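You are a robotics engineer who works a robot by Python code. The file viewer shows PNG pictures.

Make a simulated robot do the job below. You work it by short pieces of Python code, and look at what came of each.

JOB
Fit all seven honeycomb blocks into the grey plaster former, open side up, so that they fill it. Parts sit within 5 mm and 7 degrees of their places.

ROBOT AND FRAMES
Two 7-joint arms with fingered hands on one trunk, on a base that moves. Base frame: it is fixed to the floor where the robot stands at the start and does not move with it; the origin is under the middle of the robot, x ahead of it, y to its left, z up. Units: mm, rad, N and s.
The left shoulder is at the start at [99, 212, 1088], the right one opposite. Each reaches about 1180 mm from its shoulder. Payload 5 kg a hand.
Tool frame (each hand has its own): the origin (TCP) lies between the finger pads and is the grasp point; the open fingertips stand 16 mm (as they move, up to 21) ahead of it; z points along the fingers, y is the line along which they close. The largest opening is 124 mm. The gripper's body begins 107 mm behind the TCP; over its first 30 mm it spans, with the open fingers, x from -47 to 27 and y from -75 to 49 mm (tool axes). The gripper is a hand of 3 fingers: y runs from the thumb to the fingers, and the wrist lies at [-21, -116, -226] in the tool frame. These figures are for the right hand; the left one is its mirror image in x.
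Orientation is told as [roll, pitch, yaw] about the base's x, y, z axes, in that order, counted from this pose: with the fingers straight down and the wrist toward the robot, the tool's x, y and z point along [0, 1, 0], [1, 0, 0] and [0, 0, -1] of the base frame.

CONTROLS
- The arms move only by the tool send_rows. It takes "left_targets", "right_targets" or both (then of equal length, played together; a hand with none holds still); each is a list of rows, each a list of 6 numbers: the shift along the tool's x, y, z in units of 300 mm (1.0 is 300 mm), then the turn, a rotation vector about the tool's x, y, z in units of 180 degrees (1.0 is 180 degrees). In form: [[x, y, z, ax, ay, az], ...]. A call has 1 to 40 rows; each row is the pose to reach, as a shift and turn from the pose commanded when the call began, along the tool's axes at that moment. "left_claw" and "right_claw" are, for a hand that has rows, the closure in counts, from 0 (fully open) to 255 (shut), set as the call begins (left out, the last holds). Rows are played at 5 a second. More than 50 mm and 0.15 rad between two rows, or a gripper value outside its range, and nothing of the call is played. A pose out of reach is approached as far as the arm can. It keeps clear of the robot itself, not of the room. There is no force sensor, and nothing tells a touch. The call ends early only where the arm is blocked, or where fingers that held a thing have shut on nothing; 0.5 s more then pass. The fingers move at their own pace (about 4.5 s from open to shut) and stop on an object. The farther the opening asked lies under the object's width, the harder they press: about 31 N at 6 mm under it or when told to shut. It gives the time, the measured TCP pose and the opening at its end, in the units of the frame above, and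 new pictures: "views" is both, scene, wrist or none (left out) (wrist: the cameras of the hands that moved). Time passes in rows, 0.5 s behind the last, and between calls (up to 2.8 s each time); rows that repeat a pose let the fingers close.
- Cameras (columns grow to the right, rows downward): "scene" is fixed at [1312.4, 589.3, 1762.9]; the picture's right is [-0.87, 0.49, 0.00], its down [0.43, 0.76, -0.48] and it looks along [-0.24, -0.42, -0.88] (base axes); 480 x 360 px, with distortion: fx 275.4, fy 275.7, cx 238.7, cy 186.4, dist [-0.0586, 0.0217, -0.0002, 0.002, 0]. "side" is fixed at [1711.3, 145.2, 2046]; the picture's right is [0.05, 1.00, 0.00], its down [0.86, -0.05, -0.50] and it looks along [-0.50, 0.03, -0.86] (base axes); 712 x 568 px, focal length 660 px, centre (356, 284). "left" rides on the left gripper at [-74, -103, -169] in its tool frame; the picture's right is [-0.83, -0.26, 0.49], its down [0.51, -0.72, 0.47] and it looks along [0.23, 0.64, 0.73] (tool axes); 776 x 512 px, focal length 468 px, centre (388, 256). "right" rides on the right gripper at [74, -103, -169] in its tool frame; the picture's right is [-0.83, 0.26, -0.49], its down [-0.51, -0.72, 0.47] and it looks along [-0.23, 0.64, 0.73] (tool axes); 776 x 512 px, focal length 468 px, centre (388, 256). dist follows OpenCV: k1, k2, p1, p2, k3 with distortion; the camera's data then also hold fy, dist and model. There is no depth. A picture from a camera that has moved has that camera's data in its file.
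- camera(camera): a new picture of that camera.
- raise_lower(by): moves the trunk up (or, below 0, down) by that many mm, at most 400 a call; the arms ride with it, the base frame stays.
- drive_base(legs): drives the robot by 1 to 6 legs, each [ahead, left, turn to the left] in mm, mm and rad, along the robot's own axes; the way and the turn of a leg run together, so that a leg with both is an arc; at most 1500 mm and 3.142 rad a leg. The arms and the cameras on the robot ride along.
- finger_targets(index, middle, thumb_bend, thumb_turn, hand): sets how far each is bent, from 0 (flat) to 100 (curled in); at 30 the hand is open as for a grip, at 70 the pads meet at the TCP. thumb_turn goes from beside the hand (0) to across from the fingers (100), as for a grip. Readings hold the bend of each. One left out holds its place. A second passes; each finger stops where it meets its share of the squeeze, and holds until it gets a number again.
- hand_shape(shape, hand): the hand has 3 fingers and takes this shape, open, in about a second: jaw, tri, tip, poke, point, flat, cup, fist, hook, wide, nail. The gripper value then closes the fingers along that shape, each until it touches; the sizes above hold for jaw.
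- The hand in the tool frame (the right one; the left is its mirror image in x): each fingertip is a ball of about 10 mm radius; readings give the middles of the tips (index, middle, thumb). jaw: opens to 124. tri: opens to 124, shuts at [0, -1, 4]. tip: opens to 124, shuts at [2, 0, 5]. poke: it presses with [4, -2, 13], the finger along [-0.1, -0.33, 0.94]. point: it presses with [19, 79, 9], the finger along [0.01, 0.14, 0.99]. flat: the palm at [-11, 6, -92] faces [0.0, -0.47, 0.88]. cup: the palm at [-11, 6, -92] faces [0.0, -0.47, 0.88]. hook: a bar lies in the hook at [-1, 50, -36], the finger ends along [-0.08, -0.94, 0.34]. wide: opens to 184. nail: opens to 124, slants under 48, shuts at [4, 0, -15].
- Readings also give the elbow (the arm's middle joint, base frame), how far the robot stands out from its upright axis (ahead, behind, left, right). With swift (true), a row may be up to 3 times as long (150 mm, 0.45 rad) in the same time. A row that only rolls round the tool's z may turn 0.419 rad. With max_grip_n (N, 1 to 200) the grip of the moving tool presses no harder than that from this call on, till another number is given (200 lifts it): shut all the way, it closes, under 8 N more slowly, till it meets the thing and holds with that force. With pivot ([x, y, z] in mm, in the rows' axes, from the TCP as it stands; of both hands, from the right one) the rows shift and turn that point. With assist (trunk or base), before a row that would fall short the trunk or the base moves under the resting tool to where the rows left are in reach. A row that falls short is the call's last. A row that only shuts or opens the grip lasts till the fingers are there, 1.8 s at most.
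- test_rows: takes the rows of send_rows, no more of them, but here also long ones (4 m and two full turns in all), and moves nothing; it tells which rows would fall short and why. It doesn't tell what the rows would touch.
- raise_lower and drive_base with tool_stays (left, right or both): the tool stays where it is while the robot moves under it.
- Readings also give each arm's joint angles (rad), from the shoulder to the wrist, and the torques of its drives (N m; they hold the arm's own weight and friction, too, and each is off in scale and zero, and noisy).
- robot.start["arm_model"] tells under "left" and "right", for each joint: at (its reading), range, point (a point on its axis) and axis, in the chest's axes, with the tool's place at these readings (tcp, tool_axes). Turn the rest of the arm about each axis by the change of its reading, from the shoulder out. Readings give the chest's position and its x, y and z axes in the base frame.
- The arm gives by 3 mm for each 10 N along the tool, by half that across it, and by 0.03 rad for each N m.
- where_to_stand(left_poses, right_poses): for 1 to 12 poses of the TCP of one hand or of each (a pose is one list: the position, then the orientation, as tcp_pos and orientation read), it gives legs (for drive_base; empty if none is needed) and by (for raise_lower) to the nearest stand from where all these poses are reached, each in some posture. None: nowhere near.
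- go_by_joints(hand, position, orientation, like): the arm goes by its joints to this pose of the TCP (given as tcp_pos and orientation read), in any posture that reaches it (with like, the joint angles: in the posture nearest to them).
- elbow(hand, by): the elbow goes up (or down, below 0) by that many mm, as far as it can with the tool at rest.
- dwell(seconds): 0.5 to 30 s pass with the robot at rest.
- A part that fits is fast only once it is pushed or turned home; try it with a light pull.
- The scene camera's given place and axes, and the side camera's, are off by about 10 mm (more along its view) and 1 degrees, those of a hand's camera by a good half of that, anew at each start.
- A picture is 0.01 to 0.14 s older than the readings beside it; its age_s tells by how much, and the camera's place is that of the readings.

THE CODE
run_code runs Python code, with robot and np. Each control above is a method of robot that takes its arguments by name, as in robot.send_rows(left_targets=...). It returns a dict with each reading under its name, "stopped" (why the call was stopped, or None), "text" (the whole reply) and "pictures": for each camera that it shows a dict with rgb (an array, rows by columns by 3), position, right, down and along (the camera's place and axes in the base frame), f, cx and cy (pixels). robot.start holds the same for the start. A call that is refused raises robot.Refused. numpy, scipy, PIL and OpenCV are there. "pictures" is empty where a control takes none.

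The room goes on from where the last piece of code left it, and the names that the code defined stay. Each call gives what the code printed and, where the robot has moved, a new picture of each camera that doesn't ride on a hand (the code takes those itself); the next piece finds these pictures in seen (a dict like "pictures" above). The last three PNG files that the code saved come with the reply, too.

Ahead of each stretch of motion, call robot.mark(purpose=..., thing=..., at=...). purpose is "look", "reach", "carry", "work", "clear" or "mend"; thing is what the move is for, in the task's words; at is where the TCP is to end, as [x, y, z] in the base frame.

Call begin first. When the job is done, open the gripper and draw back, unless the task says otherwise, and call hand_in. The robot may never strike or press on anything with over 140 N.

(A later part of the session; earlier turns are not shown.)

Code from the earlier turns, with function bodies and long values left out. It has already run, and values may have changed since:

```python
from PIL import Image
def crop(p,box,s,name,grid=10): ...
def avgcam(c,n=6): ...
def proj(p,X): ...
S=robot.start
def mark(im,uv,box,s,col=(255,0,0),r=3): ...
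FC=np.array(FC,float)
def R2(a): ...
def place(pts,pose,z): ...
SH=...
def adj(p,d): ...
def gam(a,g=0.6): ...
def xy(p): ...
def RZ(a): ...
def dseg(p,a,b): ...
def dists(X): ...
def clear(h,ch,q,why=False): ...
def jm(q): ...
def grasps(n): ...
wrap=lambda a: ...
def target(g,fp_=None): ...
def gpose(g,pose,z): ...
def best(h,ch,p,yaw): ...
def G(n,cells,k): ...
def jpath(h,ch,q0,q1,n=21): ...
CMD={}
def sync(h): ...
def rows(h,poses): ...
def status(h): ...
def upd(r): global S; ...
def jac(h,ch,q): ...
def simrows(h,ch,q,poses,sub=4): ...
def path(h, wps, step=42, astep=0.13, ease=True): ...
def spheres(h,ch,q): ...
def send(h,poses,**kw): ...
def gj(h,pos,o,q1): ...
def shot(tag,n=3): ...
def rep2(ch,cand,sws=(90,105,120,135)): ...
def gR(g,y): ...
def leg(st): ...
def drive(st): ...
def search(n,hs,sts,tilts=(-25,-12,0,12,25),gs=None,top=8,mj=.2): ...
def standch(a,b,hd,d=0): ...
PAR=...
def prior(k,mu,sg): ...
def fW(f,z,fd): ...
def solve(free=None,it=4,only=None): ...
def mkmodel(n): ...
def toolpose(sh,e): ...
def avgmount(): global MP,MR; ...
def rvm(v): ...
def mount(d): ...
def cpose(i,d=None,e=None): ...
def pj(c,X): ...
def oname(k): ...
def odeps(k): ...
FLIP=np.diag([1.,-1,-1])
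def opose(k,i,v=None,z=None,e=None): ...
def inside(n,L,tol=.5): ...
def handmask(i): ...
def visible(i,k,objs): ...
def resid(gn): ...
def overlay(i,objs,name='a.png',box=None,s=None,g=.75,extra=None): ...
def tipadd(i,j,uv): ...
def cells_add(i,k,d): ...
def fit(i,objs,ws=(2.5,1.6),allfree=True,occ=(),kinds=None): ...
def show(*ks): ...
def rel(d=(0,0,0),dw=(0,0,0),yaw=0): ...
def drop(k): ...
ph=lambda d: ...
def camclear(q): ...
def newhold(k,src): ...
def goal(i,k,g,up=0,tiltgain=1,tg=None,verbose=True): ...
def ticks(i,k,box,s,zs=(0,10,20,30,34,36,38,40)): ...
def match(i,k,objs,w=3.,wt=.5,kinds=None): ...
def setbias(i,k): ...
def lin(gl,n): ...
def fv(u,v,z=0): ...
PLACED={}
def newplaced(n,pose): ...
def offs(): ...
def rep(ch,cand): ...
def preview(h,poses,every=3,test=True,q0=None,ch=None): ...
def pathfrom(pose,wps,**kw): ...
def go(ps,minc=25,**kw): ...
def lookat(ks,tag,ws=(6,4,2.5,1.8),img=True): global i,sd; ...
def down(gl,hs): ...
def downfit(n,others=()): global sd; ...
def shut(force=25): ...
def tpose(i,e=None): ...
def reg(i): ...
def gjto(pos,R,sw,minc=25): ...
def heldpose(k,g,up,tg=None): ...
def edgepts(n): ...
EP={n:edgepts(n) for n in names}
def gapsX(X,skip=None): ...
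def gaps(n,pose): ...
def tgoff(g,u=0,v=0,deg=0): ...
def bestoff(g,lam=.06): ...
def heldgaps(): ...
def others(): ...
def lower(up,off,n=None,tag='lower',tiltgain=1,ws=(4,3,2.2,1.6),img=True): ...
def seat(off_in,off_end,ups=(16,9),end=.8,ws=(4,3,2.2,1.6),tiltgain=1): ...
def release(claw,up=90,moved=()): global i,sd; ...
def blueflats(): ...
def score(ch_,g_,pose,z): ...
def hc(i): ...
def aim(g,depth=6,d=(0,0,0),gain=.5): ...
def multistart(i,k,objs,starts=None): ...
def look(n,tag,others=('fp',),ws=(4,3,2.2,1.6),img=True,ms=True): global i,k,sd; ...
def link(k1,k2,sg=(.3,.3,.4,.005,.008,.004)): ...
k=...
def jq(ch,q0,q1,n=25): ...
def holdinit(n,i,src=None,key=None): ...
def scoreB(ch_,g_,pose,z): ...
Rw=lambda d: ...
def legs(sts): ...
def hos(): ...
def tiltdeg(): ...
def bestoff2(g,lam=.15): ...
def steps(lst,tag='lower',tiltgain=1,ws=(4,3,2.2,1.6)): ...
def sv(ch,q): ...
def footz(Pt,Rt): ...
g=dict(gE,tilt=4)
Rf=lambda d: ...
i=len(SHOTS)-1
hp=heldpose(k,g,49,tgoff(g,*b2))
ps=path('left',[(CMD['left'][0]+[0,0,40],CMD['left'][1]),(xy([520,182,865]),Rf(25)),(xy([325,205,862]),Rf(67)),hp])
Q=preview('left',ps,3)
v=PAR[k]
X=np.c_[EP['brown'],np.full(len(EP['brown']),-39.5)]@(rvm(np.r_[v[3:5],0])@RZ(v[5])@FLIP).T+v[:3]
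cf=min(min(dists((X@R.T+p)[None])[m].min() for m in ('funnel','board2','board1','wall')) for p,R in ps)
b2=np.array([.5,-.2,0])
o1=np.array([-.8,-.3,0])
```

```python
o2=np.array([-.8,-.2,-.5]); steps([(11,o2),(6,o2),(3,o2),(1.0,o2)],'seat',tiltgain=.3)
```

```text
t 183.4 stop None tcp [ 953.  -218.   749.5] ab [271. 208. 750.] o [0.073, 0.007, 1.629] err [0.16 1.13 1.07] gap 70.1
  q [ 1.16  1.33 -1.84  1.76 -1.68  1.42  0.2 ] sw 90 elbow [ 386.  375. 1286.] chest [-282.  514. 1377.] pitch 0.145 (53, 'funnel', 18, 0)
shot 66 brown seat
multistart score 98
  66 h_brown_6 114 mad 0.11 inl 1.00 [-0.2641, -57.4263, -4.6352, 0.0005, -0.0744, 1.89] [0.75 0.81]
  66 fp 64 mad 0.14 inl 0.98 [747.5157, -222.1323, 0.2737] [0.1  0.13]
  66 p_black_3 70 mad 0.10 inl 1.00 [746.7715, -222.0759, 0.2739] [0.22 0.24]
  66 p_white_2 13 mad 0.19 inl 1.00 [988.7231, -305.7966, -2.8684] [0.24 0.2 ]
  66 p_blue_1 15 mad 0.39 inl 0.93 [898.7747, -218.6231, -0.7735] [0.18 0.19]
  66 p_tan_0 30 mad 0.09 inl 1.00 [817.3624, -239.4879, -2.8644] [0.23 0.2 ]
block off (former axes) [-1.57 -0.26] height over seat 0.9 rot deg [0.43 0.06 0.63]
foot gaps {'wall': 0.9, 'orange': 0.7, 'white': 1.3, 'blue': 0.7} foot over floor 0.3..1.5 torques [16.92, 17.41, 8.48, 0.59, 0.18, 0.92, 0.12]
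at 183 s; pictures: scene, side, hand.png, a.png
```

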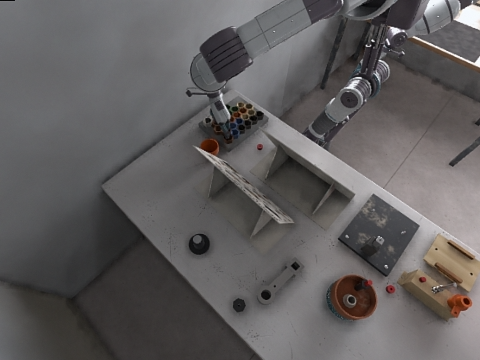

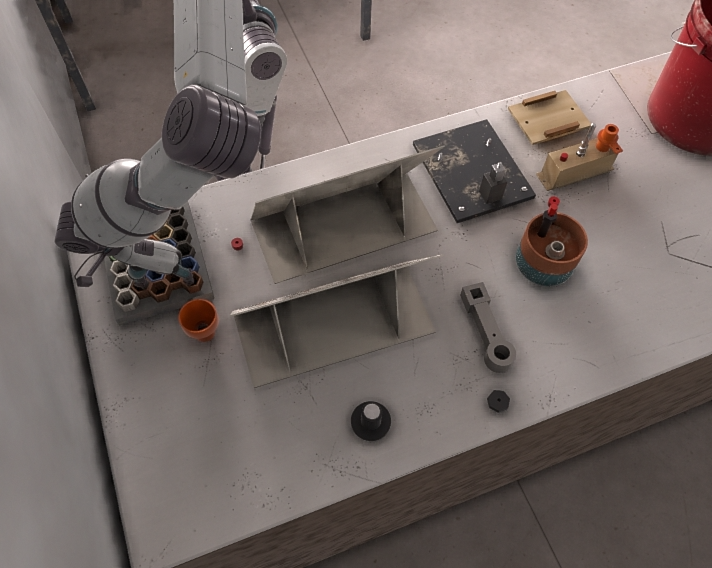

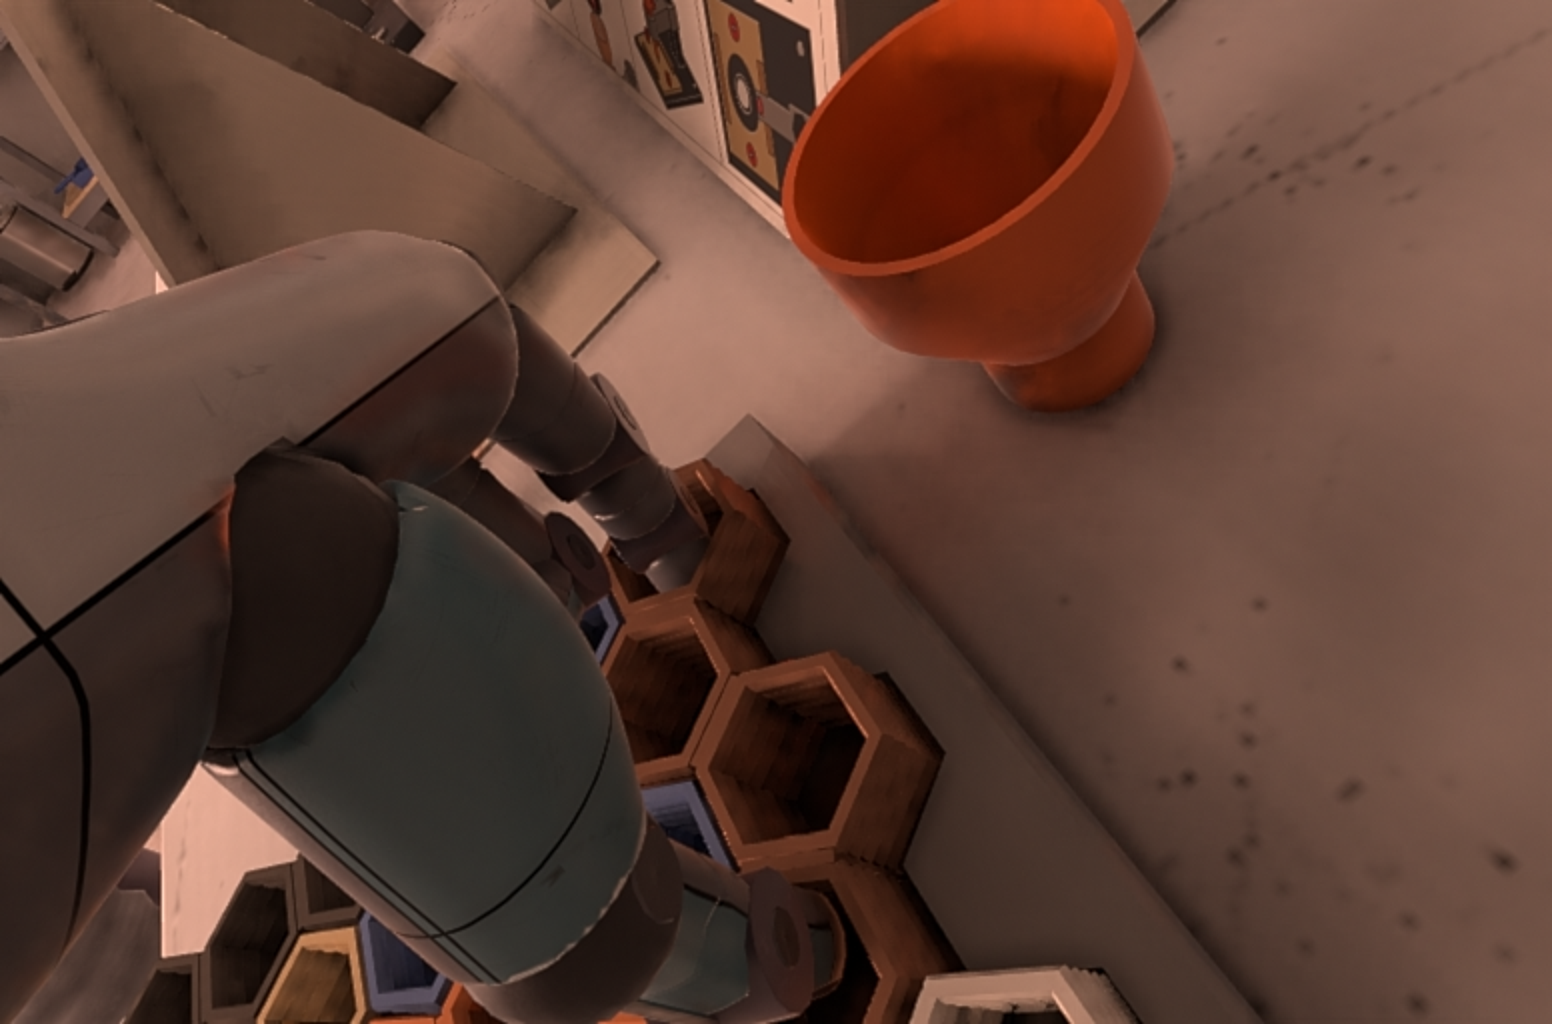

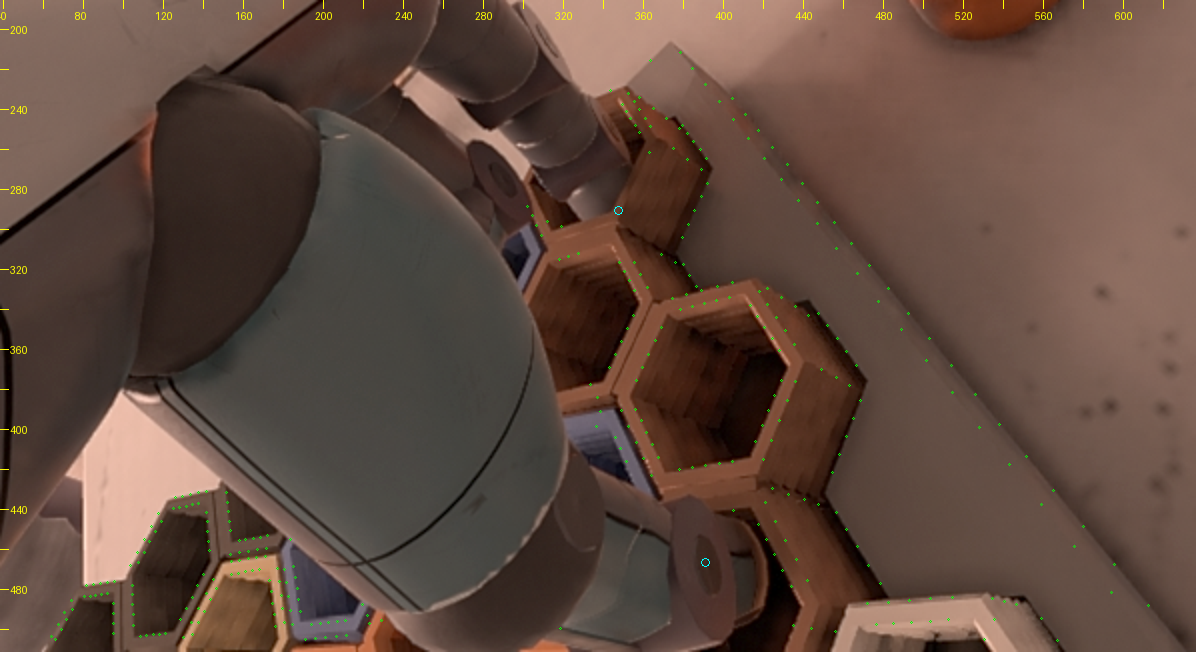

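```python
endp=xy([70,215,905])
n='brown'; to,Ro=opose(k,i); c=np.r_[SH[n].mean(0)*42,-30]; a=np.arctan2(Ro[1,0],Ro[0,0]); pose=np.r_[(to+Ro@c)[:2]-R2(a)@c[:2],a]
lift=[rel(dw=(0,0,h)) for h in (10,28,55)]
back=pathfrom(lift[-1],[(xy([210,212,870]),ph(78)),(endp,ph(84))]); Q=preview('left',lift+back,3); assert jm(Q).min()>.15
robot.mark(purpose='clear',thing='brown honeycomb block',at=endp.tolist())
g0=S['left_finger_gap']; send('left',[rel()],left_claw=83); print(S['left_fingertips']); assert S['left_finger_gap']>g0+6
go(lift,minc=20); go(back,minc=30,left_claw=0)
for m in list(PLACED): newplaced(m,PAR[PLACED[m]]); prior(PLACED[m],PAR[PLACED[m]],[1,1,.015])
newplaced(n,pose); lookat(others(),'all placed',(4,3,2.2,1.6)); offs(); show('zp','fp')
```

```text
0 [271. 207. 758.] phi 75 [ 1.17  1.34 -1.83  1.78 -1.67  1.44  0.2 ] sw 89 (53, 'funnel', 18) jm 0.57 cam 111
3 [258. 208. 822.] phi 76 [ 1.23  1.41 -1.79  1.91 -1.67  1.55  0.27] sw 85 (58, 'wall', 11) jm 0.46 cam 111
6 [159. 214. 891.] phi 80 [ 1.29  1.38 -1.74  2.14 -1.59  1.65  0.61] sw 84 (63, 'wall', 11) jm 0.35 cam 104
9 [ 70. 215. 905.] phi 84 [ 1.3   1.26 -1.72  2.22 -1.52  1.63  0.87] sw 88 (62, 'wall', 11) jm 0.29 cam 93
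worst (53, 'funnel', 18, 0) n 10 jm 0.29 cam 93
every row is in reach
t 184.8 stop None tcp [ 950.5 -218.7  748. ] ab [269. 208. 748.] o [0.073, 0.007, 1.629] err [-2.34  0.43 -0.43] gap 86.6
  q [ 1.16  1.33 -1.84  1.76 -1.68  1.42  0.2 ] sw 90 elbow [ 386.  375. 1286.] chest [-282.  514. 1377.] pitch 0.144 (54, 'funnel', 18, 0)
[[-0.9, 51.8, 4.9], [11.8, -4.2, -58.9], [-0.7, -53.0, 4.4]]
t 185.9 stop None tcp [ 952.7 -218.5  803. ] ab [271. 207. 803.] o [0.073, 0.008, 1.629] err [-0.14  0.63 -0.43] gap 86.7
  q [ 1.2   1.4  -1.79  1.86 -1.67  1.51  0.21] sw 86 elbow [ 398.  402. 1309.] chest [-282.  515. 1377.] pitch 0.144 (59, 'wall', 11, 0)
t 187.6 stop None tcp [ 758.8 -272.   904.6] ab [ 70. 216. 905.] o [0.0, 0.003, 1.777] err [-0.6   0.89 -0.4 ] gap 121.6
  q [ 1.29  1.26 -1.71  2.23 -1.52  1.63  0.87] sw 88 elbow [ 377.  338. 1295.] chest [-282.  514. 1377.] pitch 0.146 (64, 'wall', 11, 0)
shot 67 all placed
  67 fp 53 mad 0.12 inl 0.94 [747.5183, -222.1319, 0.2737] [0.09 0.13]
  67 p_orange_6 190 mad 0.14 inl 0.97 [917.4486, -288.215, 2.358] [0.26 0.31]
  67 p_green_5 127 mad 0.28 inl 0.95 [837.0279, -309.6084, -0.7719] [0.28 0.32]
  67 p_black_4 213 mad 0.16 inl 0.96 [746.8188, -222.0005, 0.2737] [0.29 0.36]
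  67 p_white_3 25 mad 0.44 inl 1.00 [988.6667, -305.7284, -2.8699] [0.47 0.79]
  67 p_blue_2 189 mad 0.17 inl 0.99 [898.0007, -217.6561, -0.7819] [0.27 0.26]
  67 p_tan_1 188 mad 0.20 inl 0.98 [817.2155, -239.3416, -2.8643] [0.3  0.28]
  67 p_brown_0 107 mad 0.14 inl 1.00 [956.4462, -276.4498, 1.3076] [0.76 0.36]
   orange off [-0.98  0.04] deg -0.58
   green off [-0.45  0.74] deg 0.09
   black off [-0.64  0.31] deg -0.00
   white off [-0.42 -0.09] deg -0.11
   blue off [-0.91  0.01] deg -0.48
   tan off [-0.45  0.83] deg 0.21
   brown off [-1.81  0.21] deg -0.76
zp [752.93] +- [0.41]
fp [ 747.52 -222.13    0.27] +- [0.09 0.13 0.  ]
at 188 s; pictures: scene, side, hand.png, a.png
```

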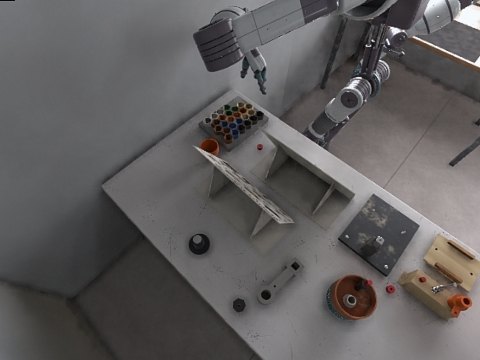

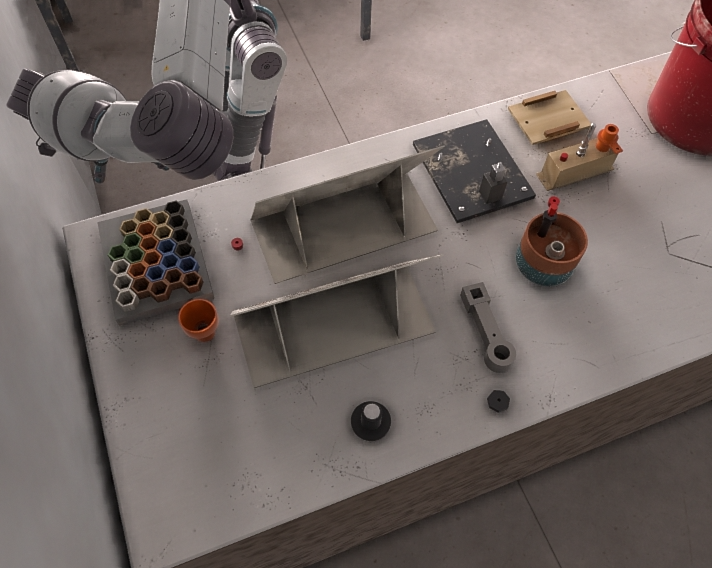

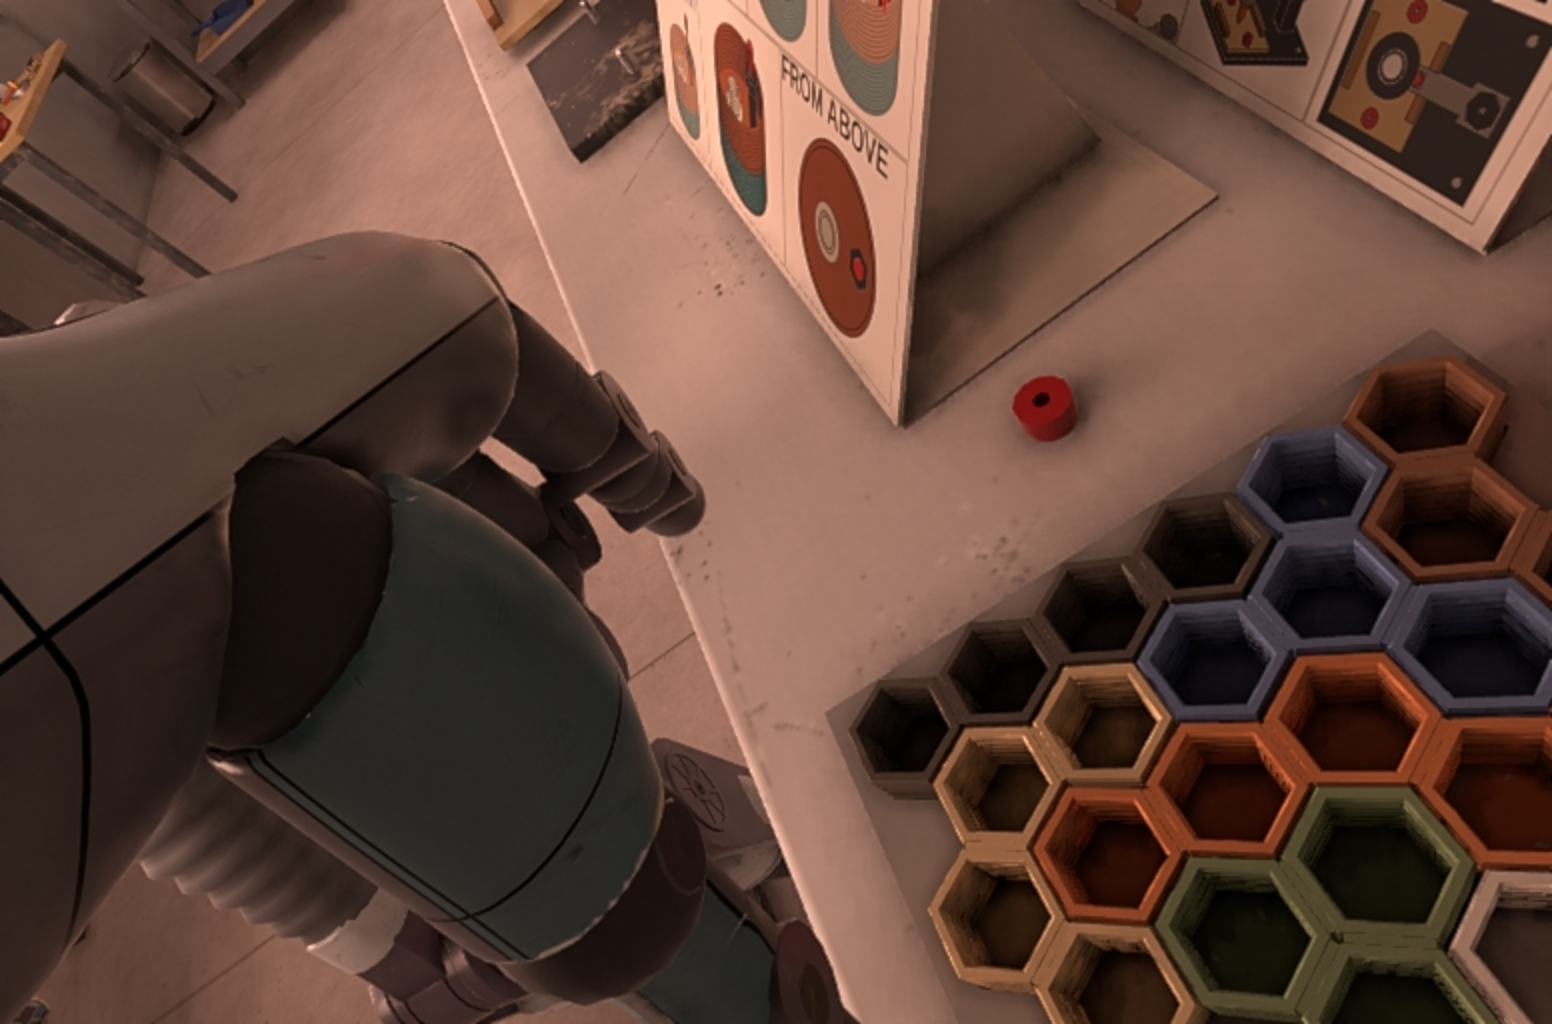

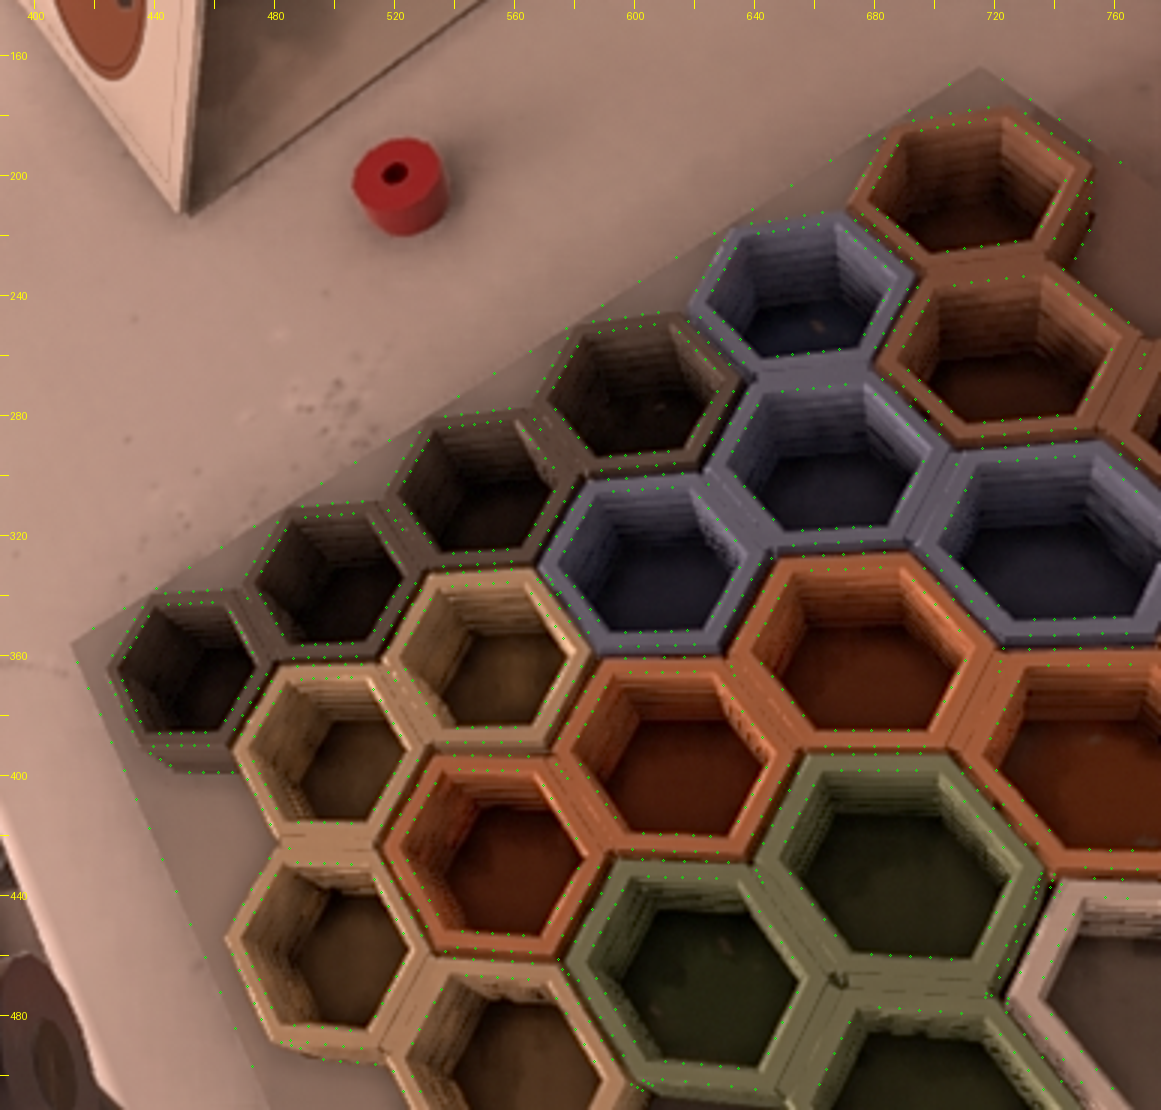

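```python
now=avgcam('side'); rgb=now['rgb'] if isinstance(now,dict) else now
st=robot.start['pictures']['side']
pa=adj(st,PAR['side'])
box=(90,185,230,335); s=7
im=crop(gam(rgb,.75),box,s,None,grid=20)
hexa=16.6/np.cos(np.pi/6)*np.array([[np.cos(a),np.sin(a)] for a in np.pi/6+np.arange(6)*np.pi/3])
pts=np.concatenate([place(c*42+hexa,PAR['fp'],PAR['zp'][0]) for c in FC])
mark(im,proj(pa,pts),box,s,(0,255,0),2); im.save('a.png')
d=np.abs(np.asarray(rgb,float)-st['rgb']).max(2)
Image.fromarray(np.hstack([st['rgb'],np.repeat(np.clip(d*4,0,255)[...,None],3,2).astype(np.uint8)])).save('b.png')
```

```text
noise 0.6842376036323299
at 188 s; pictures: a.png, b.png
```

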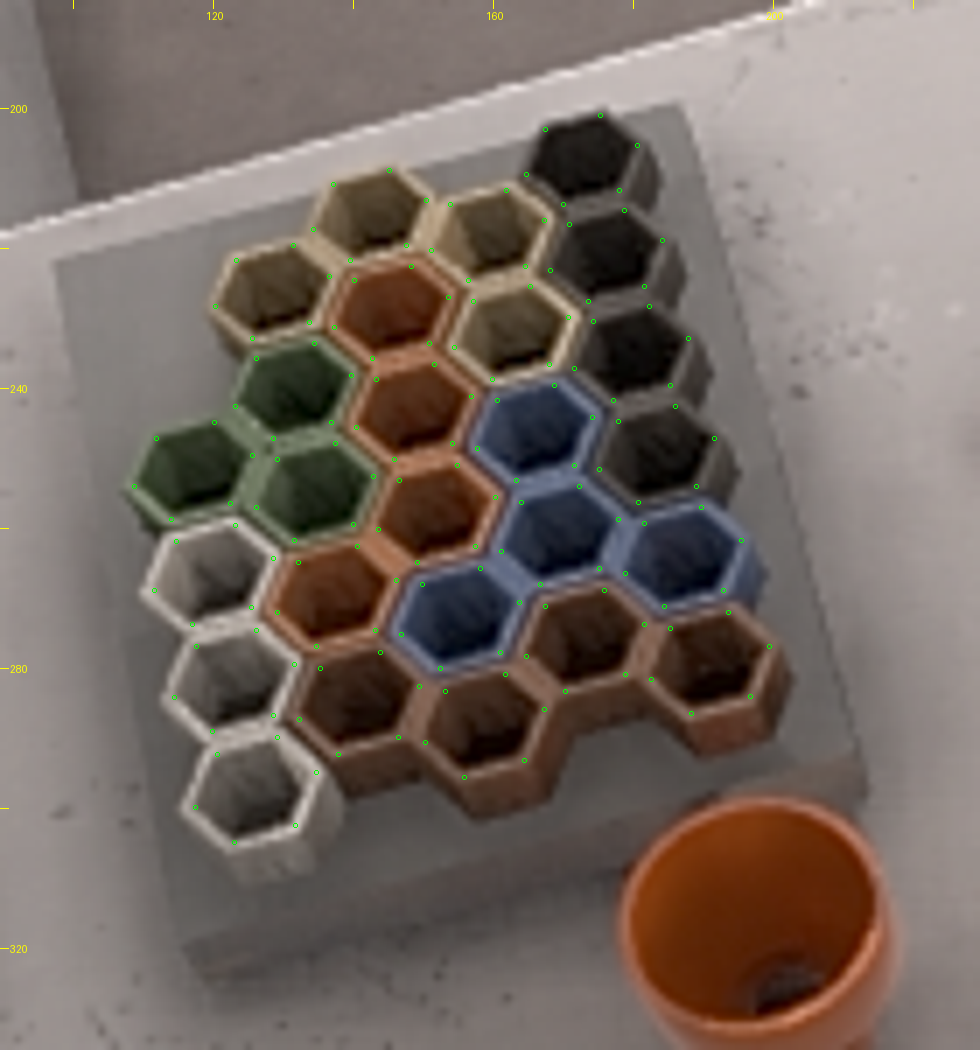

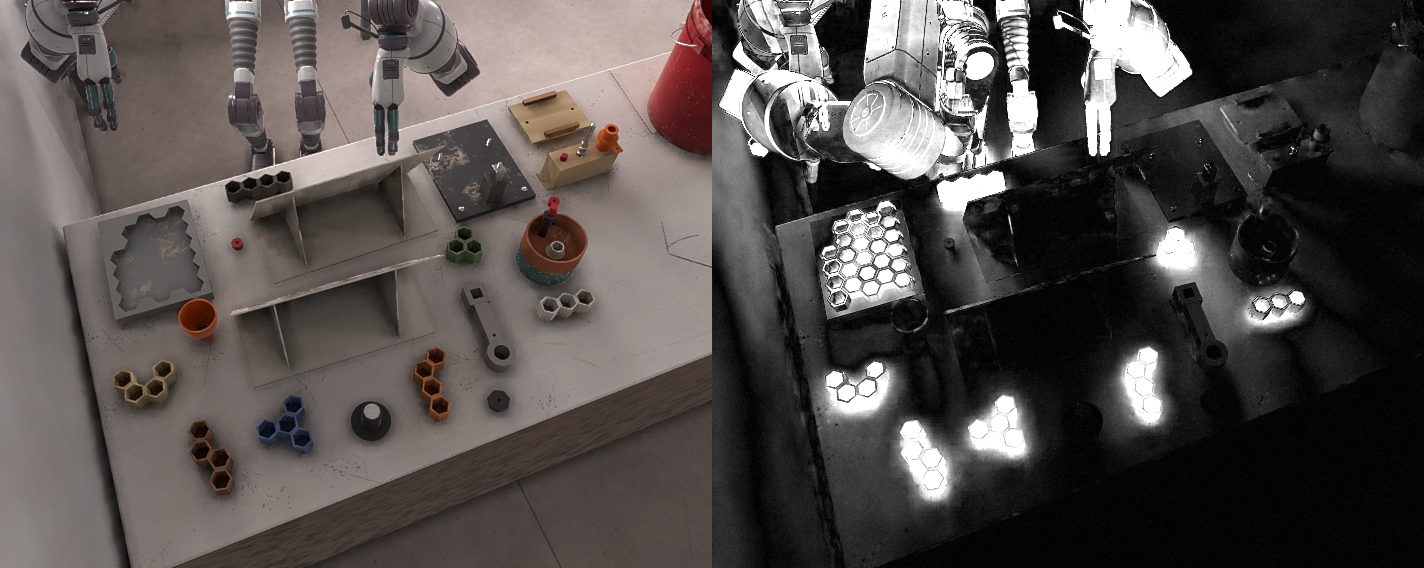

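Request:
hand_in()

```text
Handed in.
```

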